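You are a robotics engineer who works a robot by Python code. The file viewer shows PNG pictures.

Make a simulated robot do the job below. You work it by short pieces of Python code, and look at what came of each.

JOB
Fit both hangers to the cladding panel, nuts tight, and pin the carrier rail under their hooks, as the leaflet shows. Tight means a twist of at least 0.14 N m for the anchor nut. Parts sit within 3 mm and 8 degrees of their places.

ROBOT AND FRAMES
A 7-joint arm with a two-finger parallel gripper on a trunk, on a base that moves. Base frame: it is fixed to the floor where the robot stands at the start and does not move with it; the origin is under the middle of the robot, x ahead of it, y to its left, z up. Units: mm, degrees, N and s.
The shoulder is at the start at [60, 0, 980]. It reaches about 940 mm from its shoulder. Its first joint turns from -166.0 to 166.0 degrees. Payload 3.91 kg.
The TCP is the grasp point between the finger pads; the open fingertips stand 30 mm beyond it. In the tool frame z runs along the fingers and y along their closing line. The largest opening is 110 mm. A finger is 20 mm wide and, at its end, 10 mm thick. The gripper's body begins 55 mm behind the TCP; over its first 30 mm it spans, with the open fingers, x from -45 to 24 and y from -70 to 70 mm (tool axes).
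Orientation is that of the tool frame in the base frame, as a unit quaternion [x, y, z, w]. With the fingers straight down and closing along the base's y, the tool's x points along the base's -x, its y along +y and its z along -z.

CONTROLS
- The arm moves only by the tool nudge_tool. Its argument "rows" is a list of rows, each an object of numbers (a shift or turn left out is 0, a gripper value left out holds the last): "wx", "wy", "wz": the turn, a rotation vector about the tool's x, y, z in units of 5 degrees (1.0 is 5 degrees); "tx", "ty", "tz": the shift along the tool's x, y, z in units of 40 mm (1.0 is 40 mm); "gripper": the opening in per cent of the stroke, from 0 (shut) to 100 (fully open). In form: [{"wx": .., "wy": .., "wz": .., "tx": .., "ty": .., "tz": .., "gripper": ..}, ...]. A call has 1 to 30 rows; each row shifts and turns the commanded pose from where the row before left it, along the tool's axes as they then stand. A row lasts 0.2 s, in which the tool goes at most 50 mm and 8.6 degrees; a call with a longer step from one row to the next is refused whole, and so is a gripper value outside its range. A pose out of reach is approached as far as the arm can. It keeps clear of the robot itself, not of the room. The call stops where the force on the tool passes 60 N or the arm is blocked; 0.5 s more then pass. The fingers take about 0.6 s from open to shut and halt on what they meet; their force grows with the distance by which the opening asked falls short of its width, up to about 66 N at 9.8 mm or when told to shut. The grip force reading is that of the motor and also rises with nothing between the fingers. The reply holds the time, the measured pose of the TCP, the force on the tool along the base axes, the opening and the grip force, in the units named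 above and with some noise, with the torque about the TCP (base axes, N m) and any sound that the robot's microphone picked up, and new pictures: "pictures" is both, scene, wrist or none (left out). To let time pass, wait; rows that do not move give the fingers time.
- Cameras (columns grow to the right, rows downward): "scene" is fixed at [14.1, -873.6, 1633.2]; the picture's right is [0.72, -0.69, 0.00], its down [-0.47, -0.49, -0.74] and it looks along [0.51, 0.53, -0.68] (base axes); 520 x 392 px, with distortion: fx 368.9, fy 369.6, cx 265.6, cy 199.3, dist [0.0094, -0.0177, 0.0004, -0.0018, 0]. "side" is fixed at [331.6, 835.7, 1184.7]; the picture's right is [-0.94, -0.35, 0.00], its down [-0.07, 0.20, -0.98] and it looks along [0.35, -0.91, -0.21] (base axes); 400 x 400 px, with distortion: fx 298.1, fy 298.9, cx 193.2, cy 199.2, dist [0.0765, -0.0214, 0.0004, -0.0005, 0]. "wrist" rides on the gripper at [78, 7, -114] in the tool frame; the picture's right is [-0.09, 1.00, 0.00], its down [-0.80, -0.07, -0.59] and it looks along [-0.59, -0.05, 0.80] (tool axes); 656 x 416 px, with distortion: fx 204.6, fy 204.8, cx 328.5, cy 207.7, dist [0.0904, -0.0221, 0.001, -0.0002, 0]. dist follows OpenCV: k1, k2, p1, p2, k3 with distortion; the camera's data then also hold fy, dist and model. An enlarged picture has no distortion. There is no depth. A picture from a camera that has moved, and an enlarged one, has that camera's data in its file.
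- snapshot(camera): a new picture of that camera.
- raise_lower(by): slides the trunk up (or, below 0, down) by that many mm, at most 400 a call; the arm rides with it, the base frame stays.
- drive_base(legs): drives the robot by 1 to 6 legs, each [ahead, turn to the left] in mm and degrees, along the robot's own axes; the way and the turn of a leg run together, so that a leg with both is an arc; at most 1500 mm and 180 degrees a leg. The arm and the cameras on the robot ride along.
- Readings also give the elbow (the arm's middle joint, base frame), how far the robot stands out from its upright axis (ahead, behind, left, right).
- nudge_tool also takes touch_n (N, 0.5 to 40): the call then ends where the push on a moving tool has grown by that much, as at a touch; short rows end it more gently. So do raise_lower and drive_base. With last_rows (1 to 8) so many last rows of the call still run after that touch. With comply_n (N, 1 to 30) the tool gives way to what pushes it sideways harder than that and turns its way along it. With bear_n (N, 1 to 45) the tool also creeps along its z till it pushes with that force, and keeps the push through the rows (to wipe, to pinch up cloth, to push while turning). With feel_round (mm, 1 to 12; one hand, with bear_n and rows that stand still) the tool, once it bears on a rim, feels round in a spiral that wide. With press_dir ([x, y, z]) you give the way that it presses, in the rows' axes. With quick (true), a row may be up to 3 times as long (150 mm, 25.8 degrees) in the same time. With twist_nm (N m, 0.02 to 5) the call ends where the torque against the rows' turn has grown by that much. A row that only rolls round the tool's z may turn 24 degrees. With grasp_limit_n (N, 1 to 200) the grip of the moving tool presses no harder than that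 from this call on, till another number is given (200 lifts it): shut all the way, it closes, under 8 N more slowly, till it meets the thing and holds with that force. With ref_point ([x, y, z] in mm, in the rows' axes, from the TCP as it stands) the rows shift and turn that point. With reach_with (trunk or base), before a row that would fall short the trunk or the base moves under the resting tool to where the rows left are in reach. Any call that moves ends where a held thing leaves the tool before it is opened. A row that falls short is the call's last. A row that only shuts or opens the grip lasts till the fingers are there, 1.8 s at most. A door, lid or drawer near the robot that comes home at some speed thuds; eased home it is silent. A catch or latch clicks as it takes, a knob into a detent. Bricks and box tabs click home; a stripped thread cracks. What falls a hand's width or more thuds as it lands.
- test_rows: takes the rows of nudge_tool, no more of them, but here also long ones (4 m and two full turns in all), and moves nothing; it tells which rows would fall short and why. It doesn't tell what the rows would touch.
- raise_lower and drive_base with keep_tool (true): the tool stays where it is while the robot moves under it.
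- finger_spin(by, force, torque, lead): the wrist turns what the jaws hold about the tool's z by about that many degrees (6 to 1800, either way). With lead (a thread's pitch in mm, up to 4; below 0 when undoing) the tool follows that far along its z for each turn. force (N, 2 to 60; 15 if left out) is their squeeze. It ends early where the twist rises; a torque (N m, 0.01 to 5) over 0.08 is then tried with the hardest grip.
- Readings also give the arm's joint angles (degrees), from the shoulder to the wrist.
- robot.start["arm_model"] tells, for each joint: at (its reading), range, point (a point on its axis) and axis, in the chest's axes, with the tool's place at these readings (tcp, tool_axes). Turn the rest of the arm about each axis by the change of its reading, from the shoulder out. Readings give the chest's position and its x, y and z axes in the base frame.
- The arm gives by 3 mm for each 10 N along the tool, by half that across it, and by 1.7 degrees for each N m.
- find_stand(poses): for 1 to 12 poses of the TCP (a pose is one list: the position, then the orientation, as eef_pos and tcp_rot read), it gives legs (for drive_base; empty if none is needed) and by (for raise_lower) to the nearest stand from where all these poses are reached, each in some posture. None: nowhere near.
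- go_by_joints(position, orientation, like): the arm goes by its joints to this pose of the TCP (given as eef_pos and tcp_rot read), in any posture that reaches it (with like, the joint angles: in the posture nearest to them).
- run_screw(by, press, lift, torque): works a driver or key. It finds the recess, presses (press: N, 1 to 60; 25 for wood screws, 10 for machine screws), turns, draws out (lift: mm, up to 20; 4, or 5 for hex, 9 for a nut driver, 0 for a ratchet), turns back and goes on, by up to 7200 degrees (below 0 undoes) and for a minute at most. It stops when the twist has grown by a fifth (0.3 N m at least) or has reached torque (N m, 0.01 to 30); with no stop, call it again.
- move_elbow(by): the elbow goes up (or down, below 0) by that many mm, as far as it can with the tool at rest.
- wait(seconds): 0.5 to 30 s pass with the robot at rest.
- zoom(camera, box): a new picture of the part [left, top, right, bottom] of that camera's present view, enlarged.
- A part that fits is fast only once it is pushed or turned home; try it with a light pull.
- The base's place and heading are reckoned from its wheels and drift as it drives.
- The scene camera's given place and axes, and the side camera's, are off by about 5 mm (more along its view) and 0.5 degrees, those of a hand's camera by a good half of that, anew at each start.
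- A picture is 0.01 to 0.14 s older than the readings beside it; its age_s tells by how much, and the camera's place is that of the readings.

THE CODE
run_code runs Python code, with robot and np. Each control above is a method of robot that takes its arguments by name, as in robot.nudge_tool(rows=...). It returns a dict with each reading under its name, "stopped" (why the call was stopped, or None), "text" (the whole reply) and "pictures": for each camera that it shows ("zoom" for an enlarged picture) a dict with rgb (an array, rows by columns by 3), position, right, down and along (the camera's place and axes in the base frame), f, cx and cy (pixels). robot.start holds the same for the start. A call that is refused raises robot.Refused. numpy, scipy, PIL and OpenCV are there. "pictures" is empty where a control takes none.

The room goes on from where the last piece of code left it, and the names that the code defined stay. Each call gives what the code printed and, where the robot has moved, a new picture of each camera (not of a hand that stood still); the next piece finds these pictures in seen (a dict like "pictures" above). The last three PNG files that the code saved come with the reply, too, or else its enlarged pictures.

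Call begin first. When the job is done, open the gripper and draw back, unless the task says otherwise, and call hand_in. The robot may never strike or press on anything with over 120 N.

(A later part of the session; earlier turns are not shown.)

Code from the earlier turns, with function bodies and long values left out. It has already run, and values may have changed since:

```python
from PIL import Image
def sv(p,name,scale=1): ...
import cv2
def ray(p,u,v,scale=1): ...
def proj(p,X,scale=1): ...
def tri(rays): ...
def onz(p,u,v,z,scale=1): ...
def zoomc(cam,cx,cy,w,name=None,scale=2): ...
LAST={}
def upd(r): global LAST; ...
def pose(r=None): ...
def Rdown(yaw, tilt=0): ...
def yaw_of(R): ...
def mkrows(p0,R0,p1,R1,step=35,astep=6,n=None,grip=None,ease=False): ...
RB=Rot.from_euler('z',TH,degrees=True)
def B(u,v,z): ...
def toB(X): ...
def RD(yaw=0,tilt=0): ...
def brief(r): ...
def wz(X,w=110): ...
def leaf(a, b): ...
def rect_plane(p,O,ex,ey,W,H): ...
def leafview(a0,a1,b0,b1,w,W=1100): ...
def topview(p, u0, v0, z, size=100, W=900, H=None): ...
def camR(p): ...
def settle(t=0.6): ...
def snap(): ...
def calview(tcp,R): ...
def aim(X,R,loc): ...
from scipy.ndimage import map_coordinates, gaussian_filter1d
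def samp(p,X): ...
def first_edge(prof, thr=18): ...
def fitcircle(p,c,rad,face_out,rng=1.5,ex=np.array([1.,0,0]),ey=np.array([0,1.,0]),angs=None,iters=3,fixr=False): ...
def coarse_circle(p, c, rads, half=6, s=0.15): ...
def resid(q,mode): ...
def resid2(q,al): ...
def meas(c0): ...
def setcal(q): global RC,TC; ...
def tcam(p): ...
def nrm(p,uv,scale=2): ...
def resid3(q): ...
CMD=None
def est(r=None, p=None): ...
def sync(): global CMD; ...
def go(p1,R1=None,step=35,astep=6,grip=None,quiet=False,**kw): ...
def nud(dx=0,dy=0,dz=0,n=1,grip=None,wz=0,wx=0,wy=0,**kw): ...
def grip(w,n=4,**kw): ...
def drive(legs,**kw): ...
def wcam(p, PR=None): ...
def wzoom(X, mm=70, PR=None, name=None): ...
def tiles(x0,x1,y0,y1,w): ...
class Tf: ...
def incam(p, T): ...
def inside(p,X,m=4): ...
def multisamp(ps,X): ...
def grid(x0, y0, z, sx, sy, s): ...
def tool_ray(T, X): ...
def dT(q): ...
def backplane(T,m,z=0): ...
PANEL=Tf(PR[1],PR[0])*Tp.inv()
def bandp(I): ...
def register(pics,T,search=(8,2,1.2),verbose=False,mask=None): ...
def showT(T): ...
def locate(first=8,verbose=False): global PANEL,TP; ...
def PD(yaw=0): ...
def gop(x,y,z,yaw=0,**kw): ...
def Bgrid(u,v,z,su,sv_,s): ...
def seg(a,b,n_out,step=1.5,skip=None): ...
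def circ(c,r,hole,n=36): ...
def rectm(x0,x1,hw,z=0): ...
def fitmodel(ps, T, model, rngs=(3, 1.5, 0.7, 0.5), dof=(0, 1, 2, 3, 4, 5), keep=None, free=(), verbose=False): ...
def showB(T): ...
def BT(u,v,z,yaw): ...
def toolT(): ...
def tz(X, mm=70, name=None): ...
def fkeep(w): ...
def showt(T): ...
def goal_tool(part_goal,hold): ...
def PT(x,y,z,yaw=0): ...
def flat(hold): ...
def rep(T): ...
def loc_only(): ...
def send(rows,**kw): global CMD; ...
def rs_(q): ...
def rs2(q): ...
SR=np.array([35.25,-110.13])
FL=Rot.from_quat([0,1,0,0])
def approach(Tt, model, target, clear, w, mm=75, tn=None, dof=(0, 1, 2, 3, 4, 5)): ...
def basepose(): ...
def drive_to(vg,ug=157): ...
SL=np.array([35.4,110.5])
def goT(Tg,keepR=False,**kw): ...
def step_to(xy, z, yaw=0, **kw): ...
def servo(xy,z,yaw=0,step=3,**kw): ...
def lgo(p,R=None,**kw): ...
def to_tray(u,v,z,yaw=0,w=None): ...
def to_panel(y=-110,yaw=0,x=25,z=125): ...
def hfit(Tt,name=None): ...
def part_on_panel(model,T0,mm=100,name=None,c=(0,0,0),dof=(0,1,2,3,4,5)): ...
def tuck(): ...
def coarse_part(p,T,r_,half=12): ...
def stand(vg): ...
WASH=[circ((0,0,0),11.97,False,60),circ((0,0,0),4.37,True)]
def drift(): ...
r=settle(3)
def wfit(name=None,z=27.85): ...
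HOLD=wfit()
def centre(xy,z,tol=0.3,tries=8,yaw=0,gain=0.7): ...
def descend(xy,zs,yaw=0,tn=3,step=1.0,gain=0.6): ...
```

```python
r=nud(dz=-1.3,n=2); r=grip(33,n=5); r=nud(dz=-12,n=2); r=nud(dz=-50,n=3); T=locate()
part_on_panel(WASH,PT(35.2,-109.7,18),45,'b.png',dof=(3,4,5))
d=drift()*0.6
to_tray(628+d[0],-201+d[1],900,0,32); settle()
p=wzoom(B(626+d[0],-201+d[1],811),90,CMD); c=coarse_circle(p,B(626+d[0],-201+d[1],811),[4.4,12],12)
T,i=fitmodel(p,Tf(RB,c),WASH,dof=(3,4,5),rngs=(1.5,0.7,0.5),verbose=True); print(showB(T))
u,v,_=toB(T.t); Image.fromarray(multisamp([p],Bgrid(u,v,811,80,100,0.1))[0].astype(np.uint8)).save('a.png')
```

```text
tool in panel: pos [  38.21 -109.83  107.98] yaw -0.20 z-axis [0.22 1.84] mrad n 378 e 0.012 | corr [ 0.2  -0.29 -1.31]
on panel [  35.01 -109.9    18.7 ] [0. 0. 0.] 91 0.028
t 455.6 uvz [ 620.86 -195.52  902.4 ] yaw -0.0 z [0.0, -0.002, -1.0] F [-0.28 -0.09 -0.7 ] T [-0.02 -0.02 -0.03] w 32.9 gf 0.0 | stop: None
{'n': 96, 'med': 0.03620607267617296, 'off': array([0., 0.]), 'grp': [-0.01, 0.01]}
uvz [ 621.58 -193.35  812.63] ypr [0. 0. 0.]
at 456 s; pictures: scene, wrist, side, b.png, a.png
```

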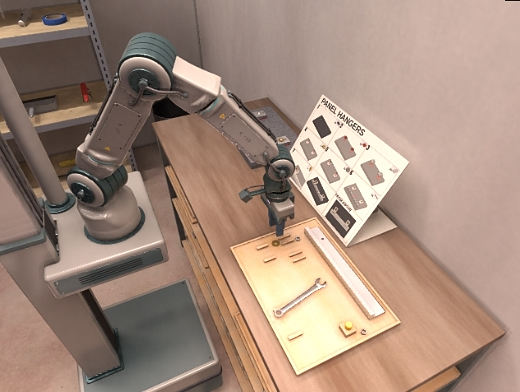

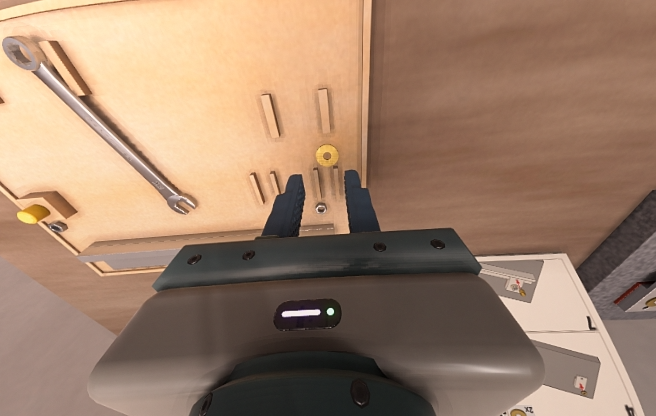

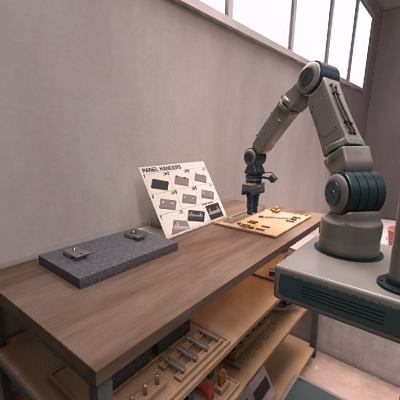

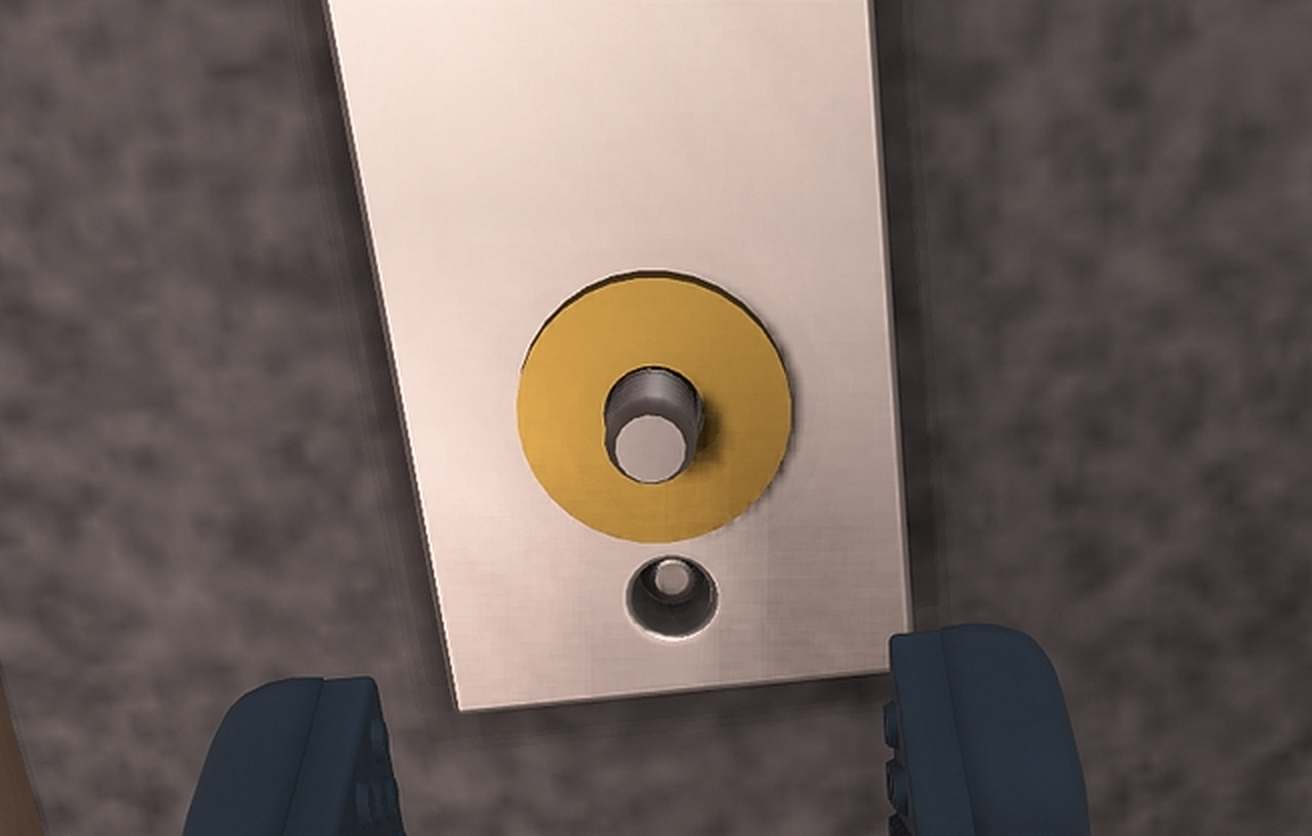

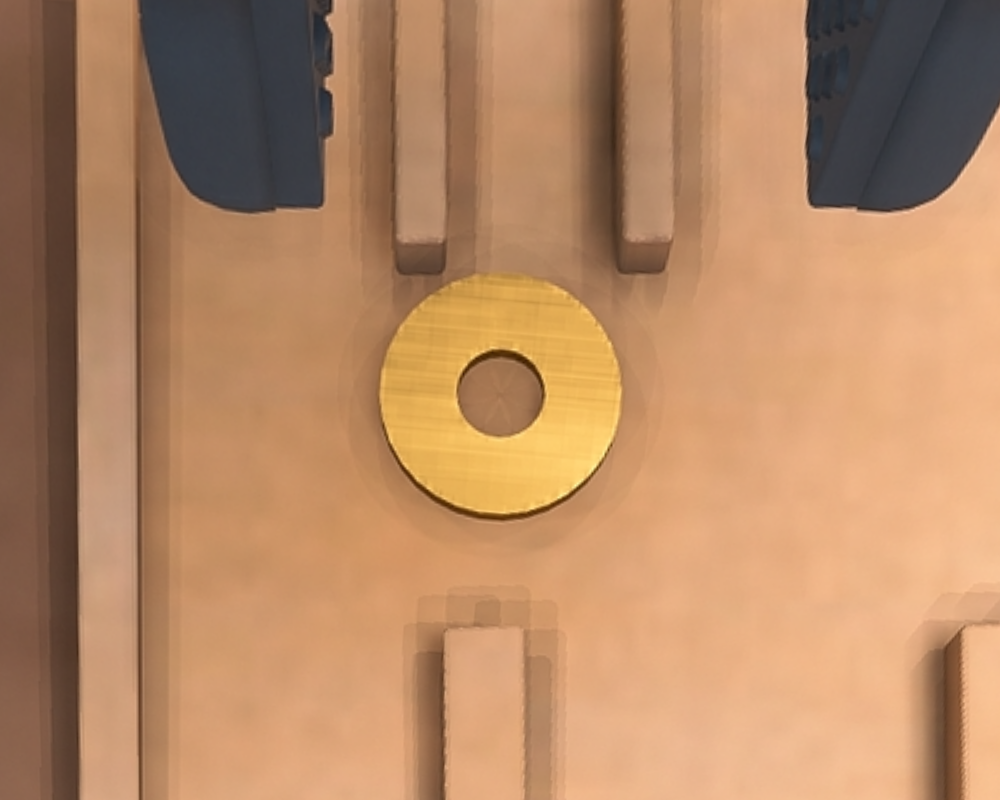

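```python
Tt=approach(toolT().inv()*T,WASH,(-2.3,0,28),(20,8,3),33,mm=45,dof=(3,4,5),tn=4)
r=nud(dx=(Tt.t[0]+2.3)*0.7,dy=Tt.t[1]*0.7,dz=6,n=12,touch_n=3); r=settle(); brief(r)
p=tz([0,0,28],45,'a.png'); Tt,i=fitmodel(p,Tf(FL,[-2.3,0,28]),WASH,keep=fkeep(33),dof=(3,4,5)); print(showt(Tt),i)
assert Tt.t[2]<28.4
r=grip(0,n=6,grasp_limit_n=15); r=settle(); brief(r)
r=nud(dz=-4,n=4); r=nud(dz=-30,n=4); r=settle(); brief(r)
HOLD=wfit('b.png')
```

```text
xyz [-2.98  0.89 48.42] ypr [0. 0. 0.] n 96 e 0.021 Fz -0.29
xyz [-2.26 -1.59 36.44] ypr [0. 0. 0.] n 96 e 0.022 Fz 0.16
xyz [-1.84 -0.   30.92] ypr [0. 0. 0.] n 96 e 0.015 Fz 0.09
t 464.2 uvz [ 617.41 -193.4   838.6 ] yaw 0.1 z [0.0, -0.002, -1.0] F [0.01 0.09 0.44] T [-0.02  0.    0.02] w 32.9 gf 0.0 | stop: None
xyz [-2.86  0.58 27.58] ypr [0. 0. 0.] {'n': 96, 'med': 0.01827141553267814, 'off': array([0., 0.]), 'grp': [0.0, 0.0]}
t 467.0 uvz [ 618.87 -193.97  839.  ] yaw -0.0 z [0.0, -0.002, -1.0] F [-0.09 -0.05 -0.15] T [-0.03 -0.03  0.  ] w 21.7 gf 18.5 | stop: None
t 470.0 uvz [ 619.56 -192.9   872.7 ] yaw 0.1 z [0.0, -0.002, -1.0] F [-0.37 -0.07  0.04] T [-0.01  0.02  0.01] w 21.7 gf 18.4 | stop: None
washer [-2.88 -0.2  27.85] 74 0.137
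at 470 s; pictures: scene, wrist, side, a.png, b.png
```

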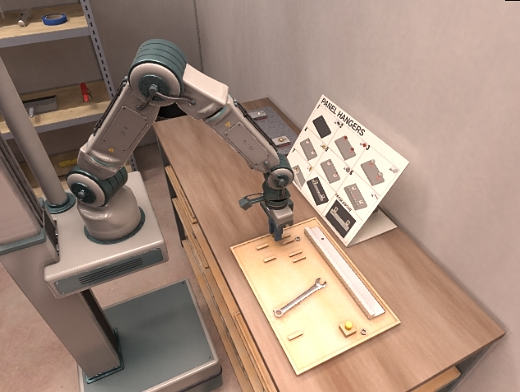

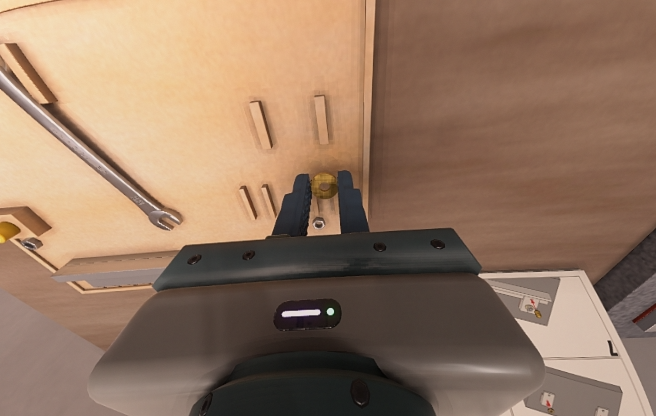

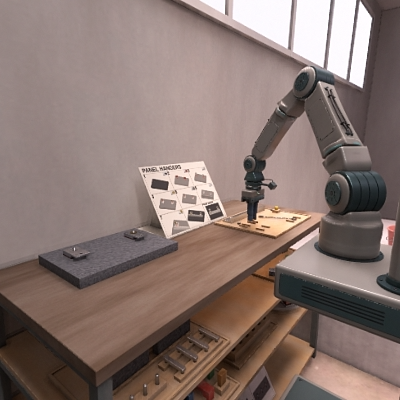

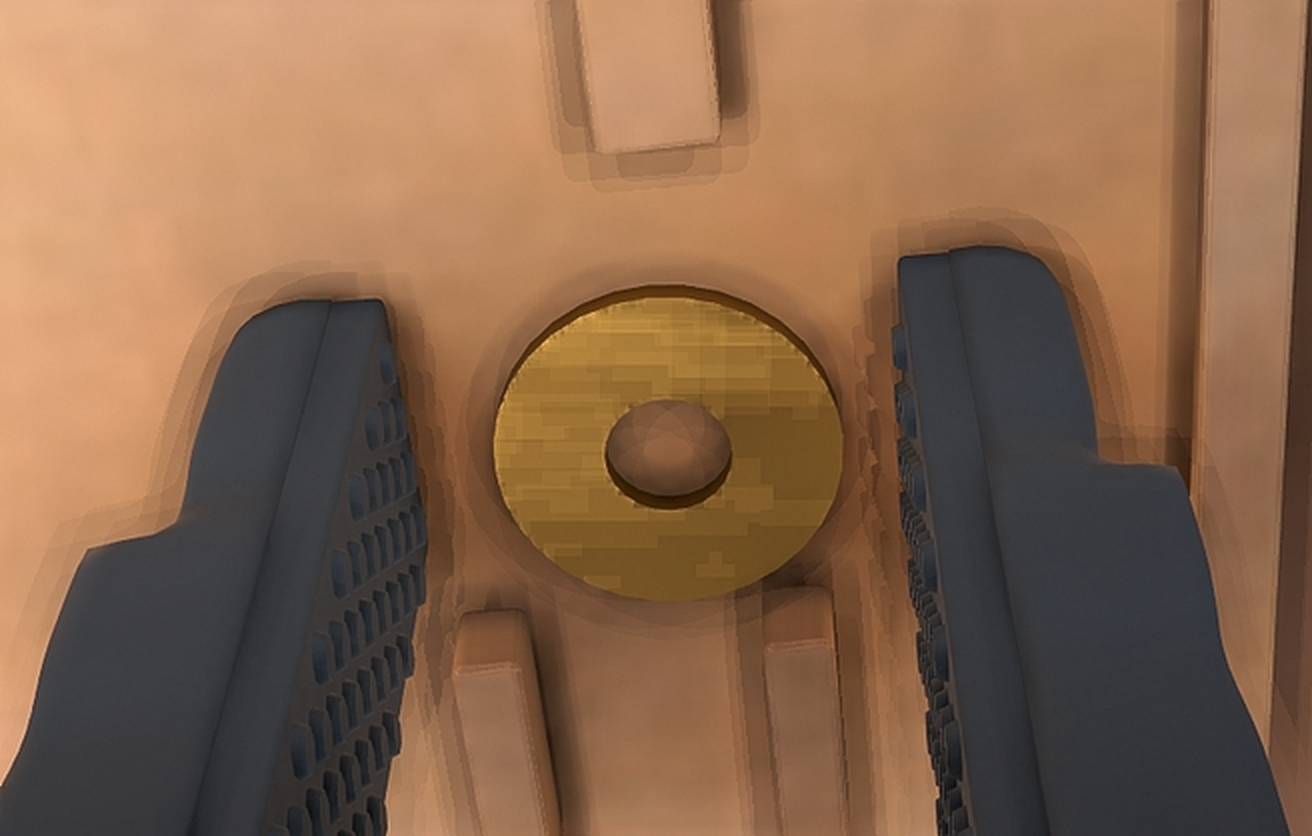

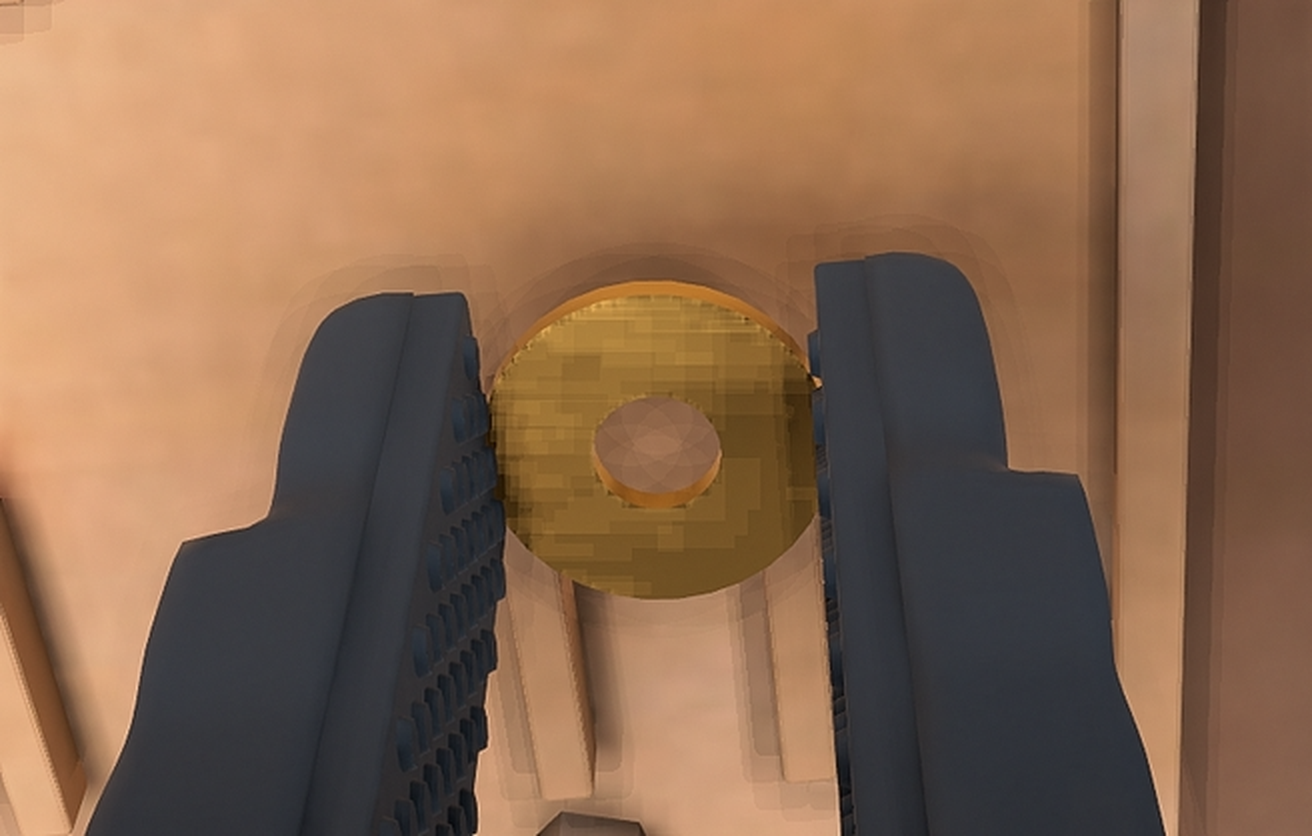

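```python
stand(250)
HOLD=wfit()
lgo(B(700,400,985),RD(0)); lgo(PANEL([20,105,120]),PANEL.R*PD(0)); locate(14); print('panel now',toB(PANEL.t),basepose())
gop(32,110.5,85,0,quiet=True); locate(); HOLD=wfit()
for c in (14,7,3.5): Q=servo(SL,27.55+c,step=8 if c>10 else 3)
Q=centre(SL,28.6)
wfit('a.png')
```

```text
base [42.1  16.96] 95.3 None
base [ 22.14 259.45] -1.2 None
base [137.94 255.4 ] 0.0 None
stand (array([139.49, 256.76]), np.float64(0.12269072800304315))
washer [-2.84 -0.2  27.85] 74 0.076
tool in panel: pos [ 26.31 100.8  118.89] yaw 0.25 z-axis [-2.5   0.11] mrad n 489 e 0.014 | corr [ 5.47 -2.97 -0.99]
panel now [819.59 352.52 829.94] (array([139.87, 256.88]), np.float64(0.093691518283741))
tool in panel: pos [ 31.23 110.17  84.82] yaw -0.25 z-axis [ 6.57 -2.6 ] mrad n 355 e 0.011 | corr [-0.77 -0.33 -0.18]
washer [-2.77 -0.22 27.85] 74 0.06
tool in panel: pos [ 31.84 110.14  69.39] yaw -0.25 z-axis [ 6.69 -2.63] mrad n 293 e 0.012 | corr [-0.61 -0.67  0.01]
   part in panel [ 34.79 109.83  41.56] yaw -0.25 F [-0.21 -0.31 -0.02]
tool in panel: pos [ 32.47 111.49  62.44] yaw -0.25 z-axis [ 6.6  -2.68] mrad n 266 e 0.011 | corr [0.02 0.68 0.06]
   part in panel [ 35.42 111.18  34.61] yaw -0.24 F [-0.24  0.04  0.38]
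tool in panel: pos [ 32.27 110.76  58.45] yaw -0.25 z-axis [ 6.58 -2.75] mrad n 252 e 0.011 | corr [-0.18 -0.05 -0.43]
   part in panel [ 35.22 110.45  30.62] yaw -0.25 F [-0.07  0.18 -0.25]
tool in panel: pos [ 31.44 111.29  57.27] yaw -0.25 z-axis [ 6.54 -2.68] mrad n 252 e 0.011 | corr [-0.96  0.49  0.84]
   part in panel [ 34.39 110.98  29.44] yaw -0.25 F [-0.2  -0.13 -0.13]
tool in panel: pos [ 32.47 111.05  55.32] yaw -0.25 z-axis [ 6.53 -2.81] mrad n 244 e 0.010 | corr [ 0.33  0.09 -1.11]
   part in panel [ 35.43 110.73  27.49] yaw -0.25 F [-0.09  0.23 -0.19]
tool in panel: pos [ 33.1  109.83  57.09] yaw -0.26 z-axis [ 6.89 -2.61] mrad n 249 e 0.010 | corr [ 0.64 -1.06  0.66]
   part in panel [ 36.06 109.52  29.26] yaw -0.26 F [ 0.08 -0.07  0.13]
tool in panel: pos [ 32.67 111.38  55.76] yaw -0.25 z-axis [ 6.66 -2.78] mrad n 245 e 0.010 | corr [ 0.03  0.87 -0.67]
   part in panel [ 35.63 111.07  27.93] yaw -0.25 F [ 0.33 -0.06 -0.26]
tool in panel: pos [ 32.38 110.58  56.57] yaw -0.25 z-axis [ 6.62 -2.77] mrad n 247 e 0.010 | corr [-0.13 -0.4   0.14]
   part in panel [ 35.34 110.27  28.74] yaw -0.25 F [ 0.36  0.46 -0.03]
washer [-2.8  -0.22 27.85] 74 0.053
at 500 s; pictures: scene, wrist, side, a.png
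```

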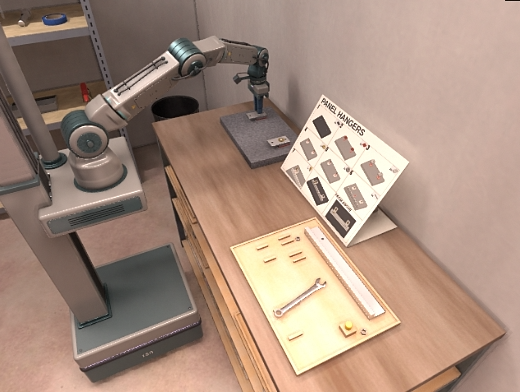

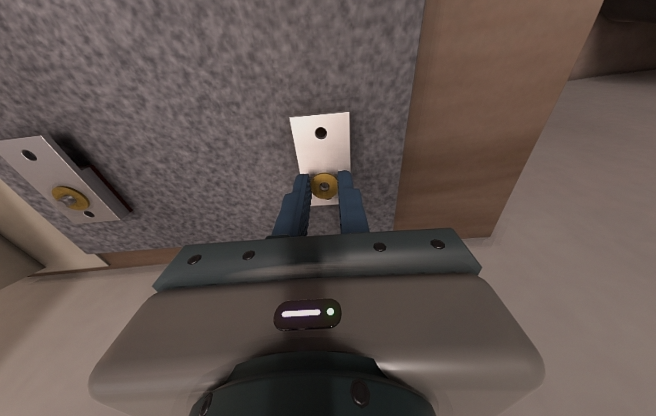

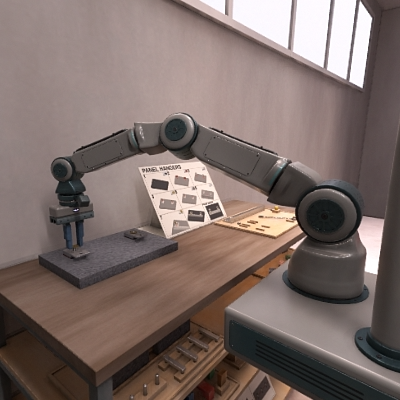

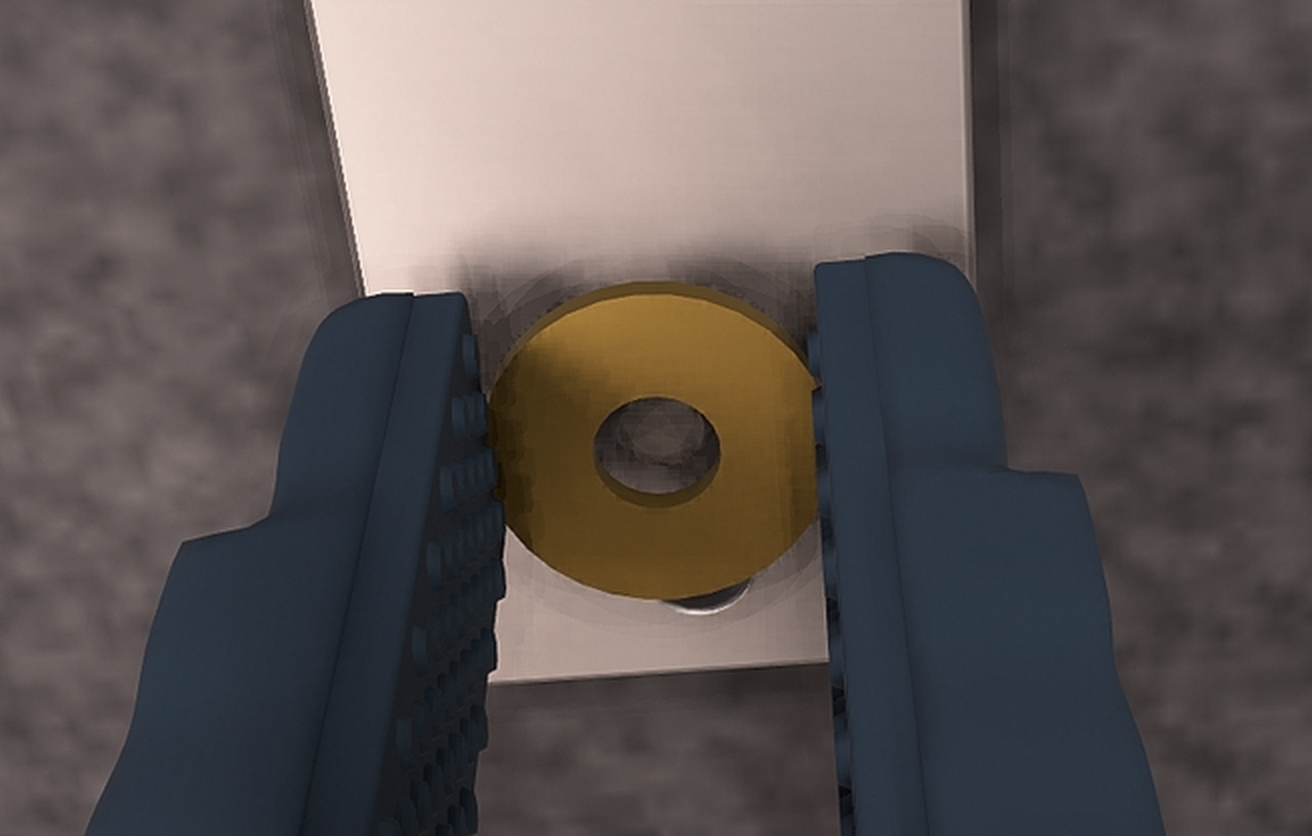

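```python
Q=descend(SL,[26.3,24.3,22.3,20.3,18.6,17.2],tn=2.5,step=0.6)
p=tz([0,0,28],45,'a.png')
if Q.t[2]<18.8:
    r=nud(dz=-1.3,n=2); r=grip(33,n=5); r=nud(dz=-12,n=2); r=nud(dz=-50,n=3); T=locate()
    part_on_panel(WASH,PT(*SL,18),45,'b.png',dof=(3,4,5))
    d=drift()*0.7
    to_tray(692+d[0],-216+d[1],905,0,24); settle()
    p=wzoom(B(692+d[0],-216+d[1],816),90,CMD); NU=B(692+d[0],-216+d[1],816)
    Image.fromarray(multisamp([p],Bgrid(692+d[0],-216+d[1],815.5,90,100,0.1))[0].astype(np.uint8)).save('c.png'); print(toB(NU))
```

```text
tool in panel: pos [ 32.56 110.85  54.87] yaw -0.25 z-axis [ 6.55 -2.8 ] mrad n 244 e 0.010 | corr [0.14 0.13 0.74]
   part in panel [ 35.52 110.53  27.04] yaw -0.25 F [-0.36  0.39 -0.02]
tool in panel: pos [ 32.67 110.28  51.87] yaw -0.25 z-axis [ 6.67 -2.79] mrad n 237 e 0.011 | corr [ 0.17 -0.54 -0.26]
   part in panel [ 35.62 109.97  24.04] yaw -0.25 F [-0.36 -0.18  0.04]
tool in panel: pos [ 32.82 110.55  50.37] yaw -0.25 z-axis [ 6.6  -2.84] mrad n 228 e 0.010 | corr [ 0.29 -0.05  0.24]
   part in panel [ 35.77 110.23  22.54] yaw -0.25 F [ 0.6 -0.1 -0. ]
tool in panel: pos [ 32.27 111.19  47.99] yaw -0.25 z-axis [ 6.67 -2.74] mrad n 221 e 0.011 | corr [-0.33  0.49 -0.14]
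   part in panel [ 35.23 110.88  20.16] yaw -0.25 F [-0.06 -0.18 -0.44]
tool in panel: pos [ 32.19 110.41  46.49] yaw -0.25 z-axis [ 6.95 -2.69] mrad n 220 e 0.011 | corr [-0.18 -0.55  0.06]
   part in panel [ 35.16 110.1   18.66] yaw -0.25 F [ 0.15  0.06 -0.08]
tool in panel: pos [ 32.27 110.63  45.86] yaw -0.25 z-axis [ 6.36 -1.69] mrad n 218 e 0.011 | corr [-0.07 -0.02  0.83]
   part in panel [ 35.21 110.35  18.03] yaw -0.25 F [-0.2  -0.05  1.44]
tool in panel: pos [ 32.2  110.63 107.87] yaw -0.26 z-axis [ 2.9  -0.17] mrad n 409 e 0.012 | corr [ 0.33 -0.11 -1.29]
on panel [ 34.8  110.47  18.68] [0. 0. 0.] 89 0.019
t 521.2 uvz [ 677.2 -206.5  902.9] yaw 0.1 z [-0.002, -0.0, -1.0] F [-0.16  0.16 -0.5 ] T [0.04 0.01 0.01] w 23.7 gf 0.0 | stop: None
[ 679.26 -206.12  816.  ]
at 522 s; pictures: scene, wrist, side, a.png, b.png, c.png
```

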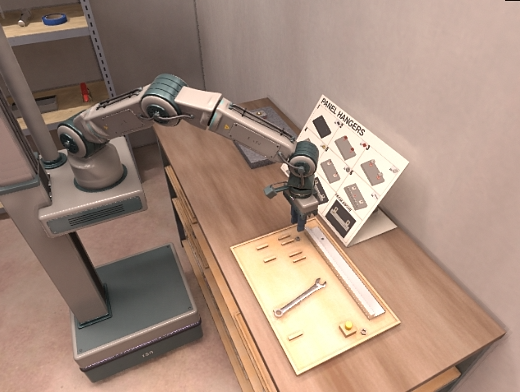

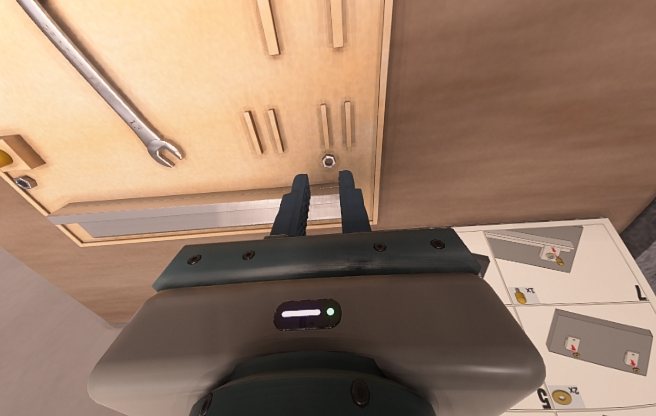

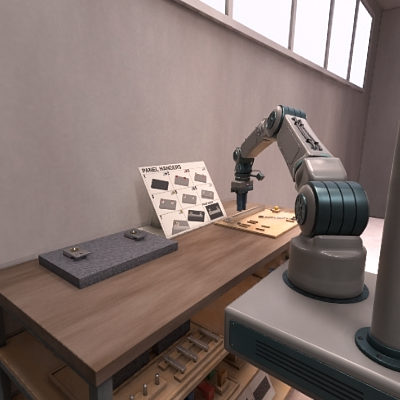

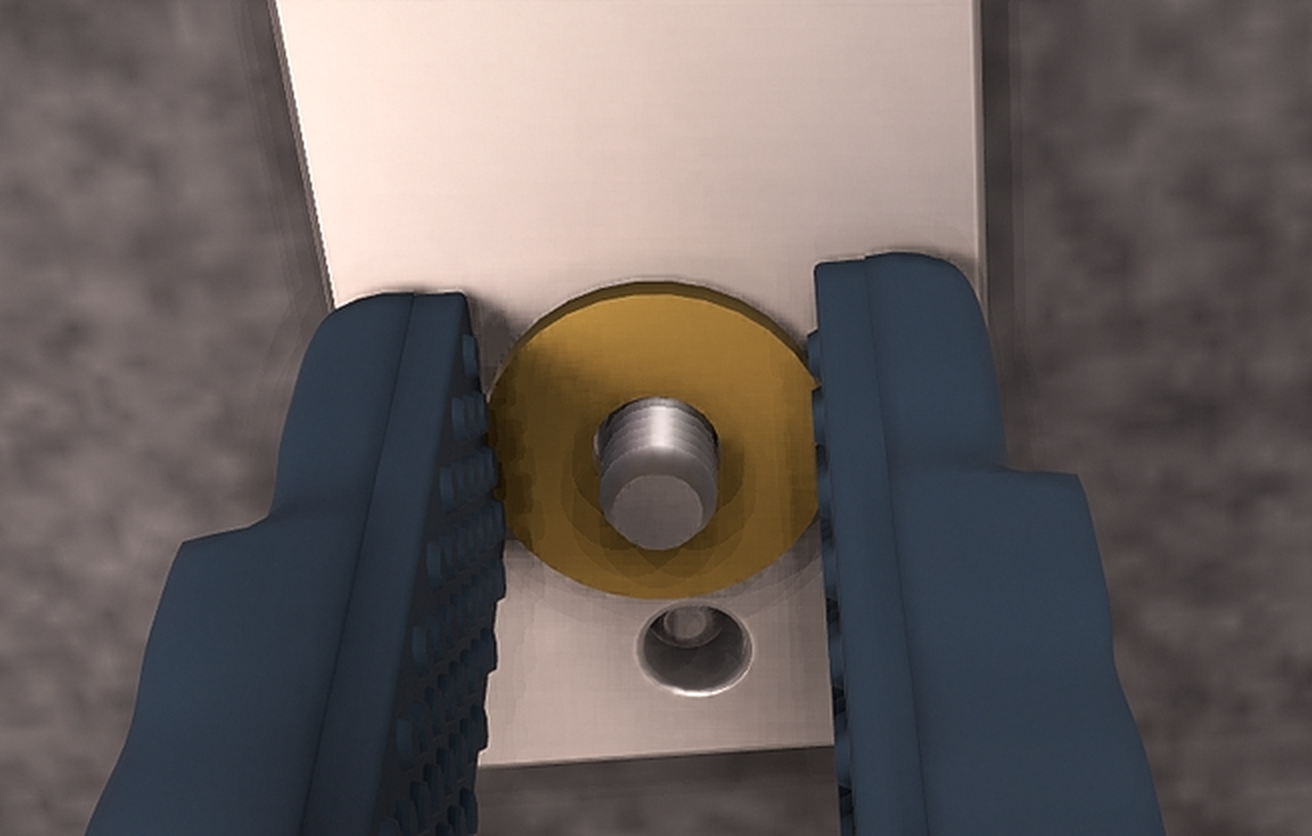

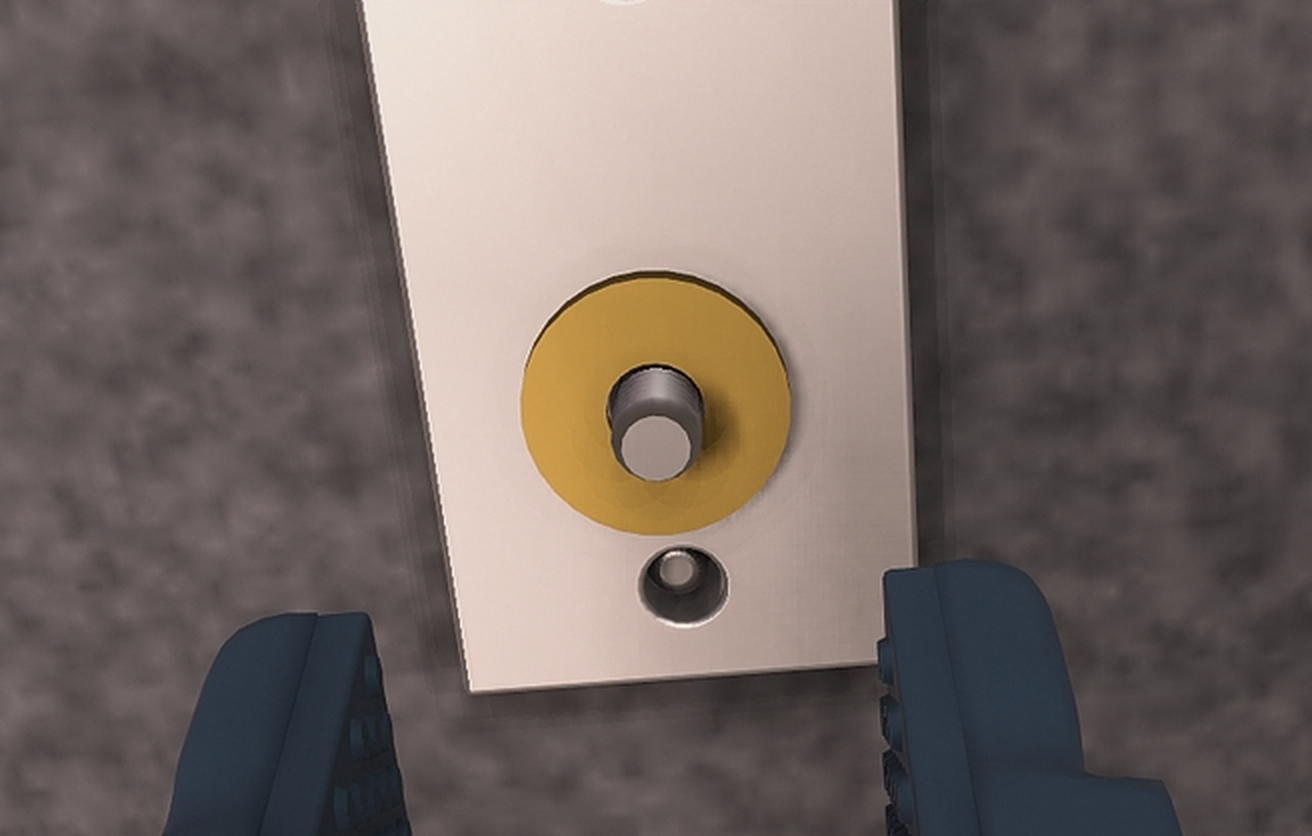

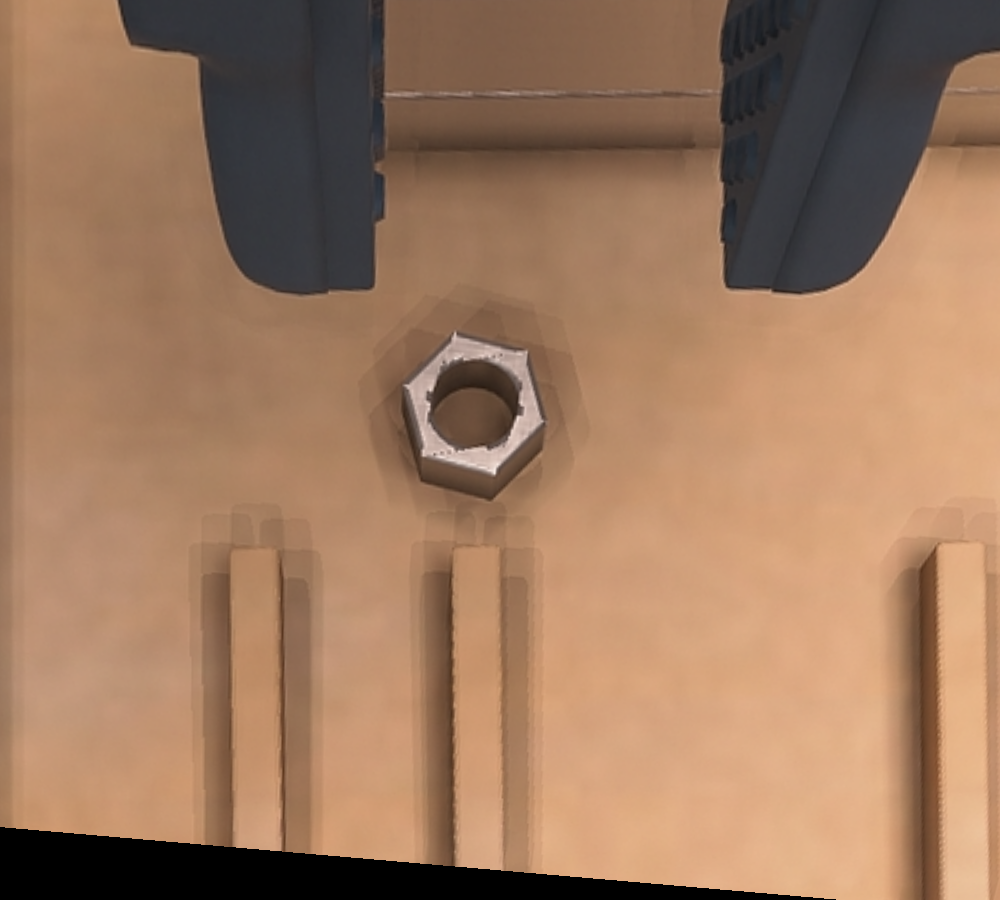

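```python
def hexm(a):
    out=[]
    for k in range(6):
        t=np.radians(30+60*k); n=np.array([np.cos(t),np.sin(t),0]); e=np.array([-n[1],n[0],0])
        out.append([(n*a+e*s,n) for s in np.linspace(-2.4,2.4,9)])
    return out
NUT=hexm(6.25)
p=wzoom(B(684,-203.6,815.5),30,CMD)
T,i=fitmodel(p,BT(683.9,-203.6,815.5,14.6),NUT,dof=(2,3,4),rngs=(1.0,0.6,0.5),verbose=True); print(showB(T))
def nview(Tt,name):
    p=tz(Tt.t,30); I=multisamp([p],Tt(grid(0,0,0,30,36,0.04).reshape(-1,3)).reshape(750,900,3))[0].astype(np.uint8).copy()
    for k in range(6):
        a,b=[(int(449.5-7.5*np.sin(t)/0.04),int(374.5-7.5*np.cos(t)/0.04)) for t in np.radians([60*k,60*k+60])]; cv2.line(I,a,b,(0,255,0),1)
    cv2.circle(I,(450,375),100,(0,255,0),1)
    Image.fromarray(I).save(name)
grip(19)
Tt=approach(toolT().inv()*T,NUT,(0,0,25),(30,),19,mm=30,dof=(2,3,4),tn=4)
nview(Tt,'a.png')
```

```text
{'n': 54, 'med': 0.14091374178858568, 'off': array([0., 0., 0., 0., 0., 0.]), 'grp': [-0.34, -0.4, -0.18, -0.02, -0.0, -0.07]}
uvz [ 683.86 -203.39  815.5 ] ypr [15.03  0.    0.  ]
xyz [-0.54 -0.49 55.  ] ypr [0.93 0.   0.  ] n 53 e 0.273 Fz -0.13
at 526 s; pictures: scene, wrist, side, a.png
```

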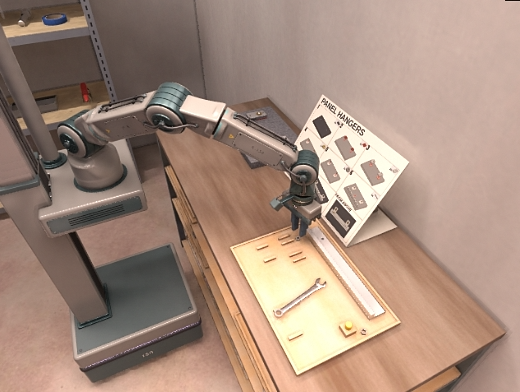

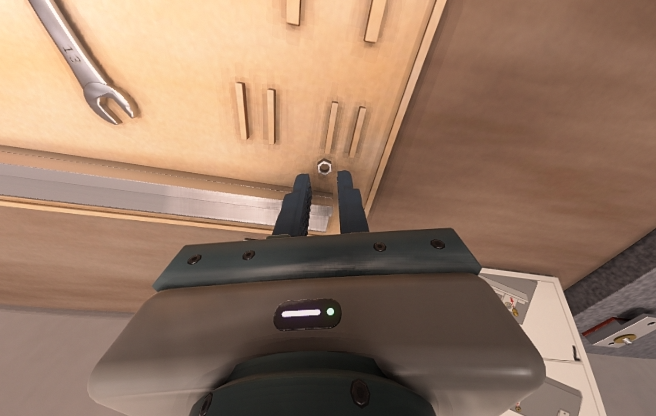

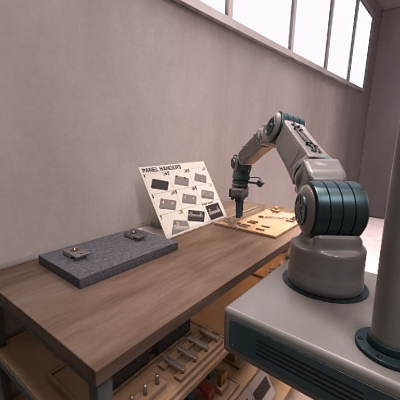

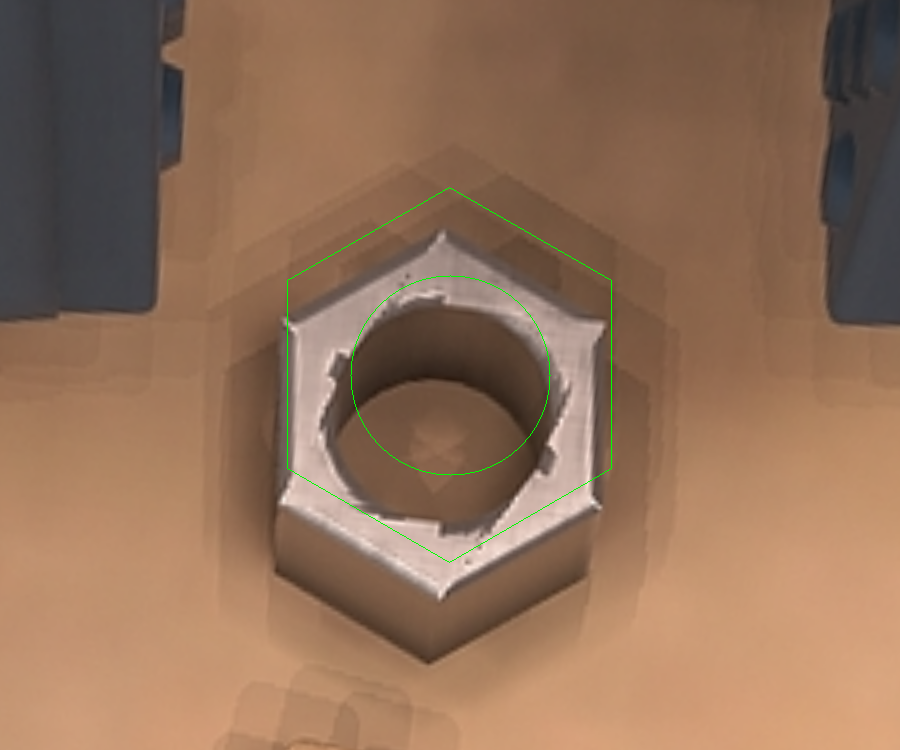

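```python
from scipy.ndimage import uniform_filter1d
def hexfind(p,T,half=3.5,yaws=range(-8,9,2),use=range(6),a=6.4):
    s=0.08; n=int((half*1.5+9)/s); ax=np.arange(-n,n+1)*s; cs=np.arange(-half,half+0.01,0.05)
    CX,CY=np.meshgrid(cs,cs,indexing='ij'); best=(-1,)
    Dg,Sg=np.meshgrid(ax,ax,indexing='ij')
    for yw in yaws:
        sc=0
        for k in range(3):
            t=np.radians(30+60*k+yw); nn=np.array([np.cos(t),np.sin(t),0]); e=np.array([-nn[1],nn[0],0])
            X=Dg[...,None]*nn+Sg[...,None]*e
            I=np.log(samp(p,T(X.reshape(-1,3)).reshape(X.shape))+15)
            G=np.linalg.norm(gaussian_filter1d(uniform_filter1d(I,int(5.5/s),axis=1),2.2,axis=0,order=1),axis=-1)
            for sg,kk in((1,k),(-1,k+3)):
                if kk in use: sc=sc+map_coordinates(G,[(CX*nn[0]+CY*nn[1]+sg*a)/s+n,(CX*e[0]+CY*e[1])/s+n],order=1)**0.6
        i=np.unravel_index(sc.argmax(),sc.shape)
        if sc[i]>best[0]: best=(sc[i],CX[i],CY[i],yw)
    return T*PT(best[1],best[2],0,best[3])
def nfit(Tt,name=None,**kw):
    p=tz(Tt.t,30); T=hexfind(p,Tt,**kw); print('nut',showt(T))
    if name: nview(T,name)
    return T
def napproach(Tt,zt,clear,tn=4):
    for c in clear:
        W=toolT()*Tt; yw=yaw_of(W.R*FL.inv()); Rg=Rdown(yw)
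        if (CMD[1].inv()*Rg).magnitude()<0.015: Rg=CMD[1]
        r=go(W.t-Rg.apply([0,0,zt+c]),Rg,step=8 if c>3 else 2,quiet=True,touch_n=tn); settle(0.5)
        Tt=toolT().inv()*W; Tt=nfit(Tf(FL,Tt.t))
        if r['stopped']: break
    return Tt
Tt=nfit(Tf(FL,Tt.t),'a.png')
Tt=napproach(Tt,23.7,(15,8))
Tt=nfit(Tt,'b.png')
```

```text
nut xyz [ 0.86  0.01 55.  ] ypr [0. 0. 0.]
nut xyz [-0.15  0.55 38.7 ] ypr [0. 0. 0.]
nut xyz [ 1.15 -0.1  31.7 ] ypr [0. 0. 0.]
nut xyz [ 1.15 -0.1  31.7 ] ypr [0. 0. 0.]
at 529 s; pictures: scene, wrist, side, a.png, b.png
```

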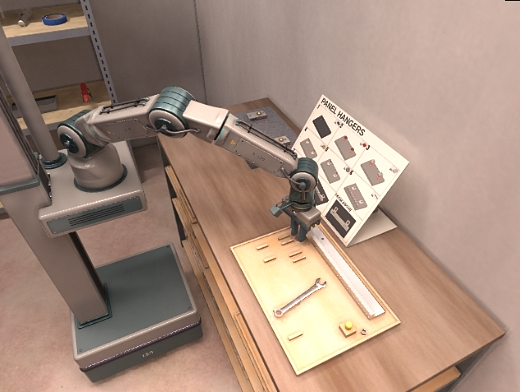

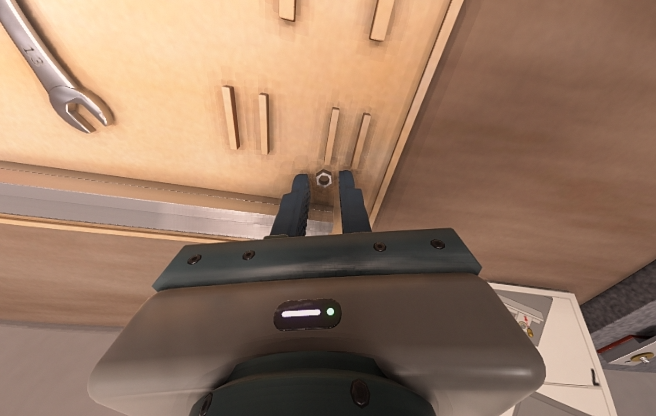

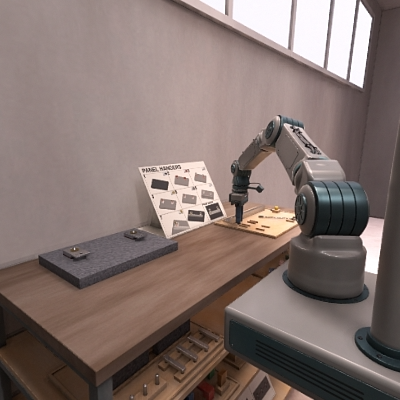

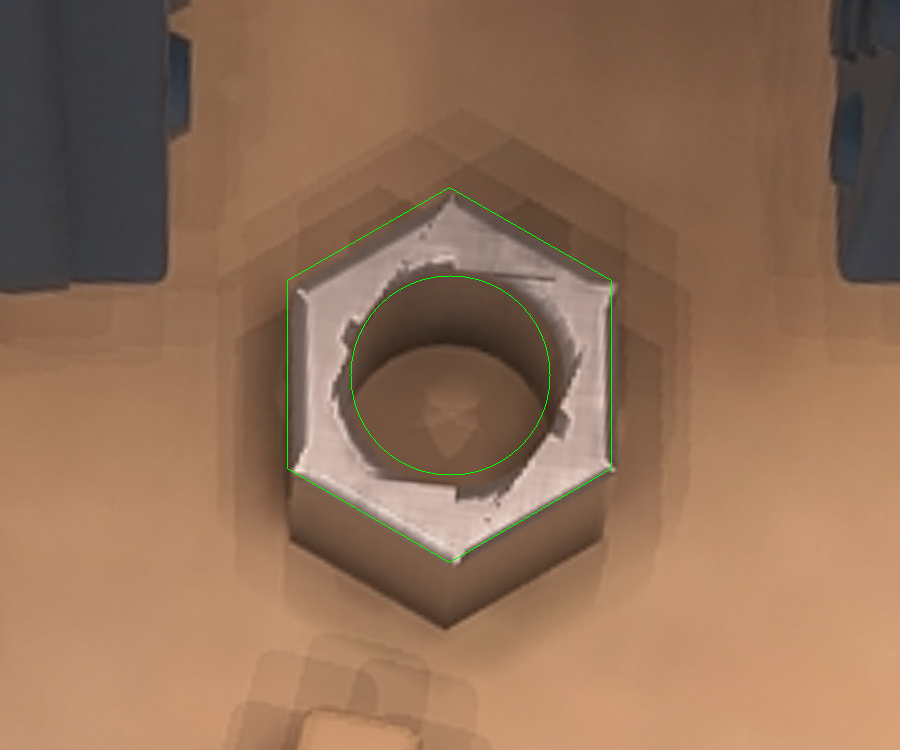

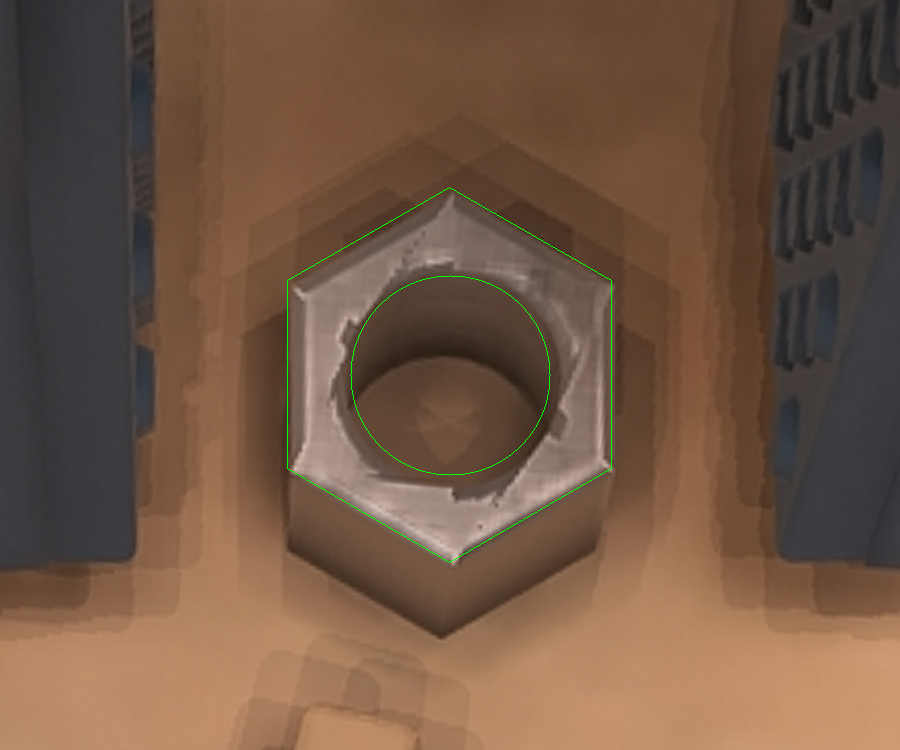

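```python
brief(LAST)
r=grip(18.5,n=6); print(r['text']); r=settle(); brief(r)
```

```text
t 529.0 uvz [ 685.3  -204.23  848.4 ] yaw 15.0 z [0.001, -0.002, -1.0] F [ 0.07 -0.01 -0.12] T [-0.03 -0.02 -0.02] w 24.3 gf 0.1 | stop: None
time: 530.5
eef_pos: [585.5, -410.1, 848.3]
tcp_rot: [0.03, 1.0, 0.0, -0.001]
wrist_force: [-0.4, 0.7, -0.1]
mean force: [-0.18, -0.09, -0.09]
wrist_torque: [-0.03, -0.01, 0.01]
grip_width: 19.9
finger_force: 0.1
joint angles: [52.2, 61.0, 17.9, 60.6, -17.9, 60.8, -49.3]
elbow: [396.7, -145.7, 1193.1]
joints allow a turn about the tool's z of: [250.0, -140.0]
trunk travel left (down, up): [-485.0, 125.0]
robot x, y, heading: [211.6, 198.8, -18.4]
stands out: [600.0, 252.0, 258.0, 522.0]
chest position: [213.3, 198.4, 1038.6]
chest axes: [[0.9494, -0.3141, -0.0001], [0.3141, 0.9494, 0.0001], [0.0, -0.0001, 1.0]]
t 531.0 uvz [ 685.01 -204.32  848.3 ] yaw 15.0 z [-0.002, -0.001, -1.0] F [-0.07 -0.1   0.32] T [0.   0.   0.01] w 19.9 gf 0.1 | stop: None
at 531 s; pictures: scene, wrist, side
```

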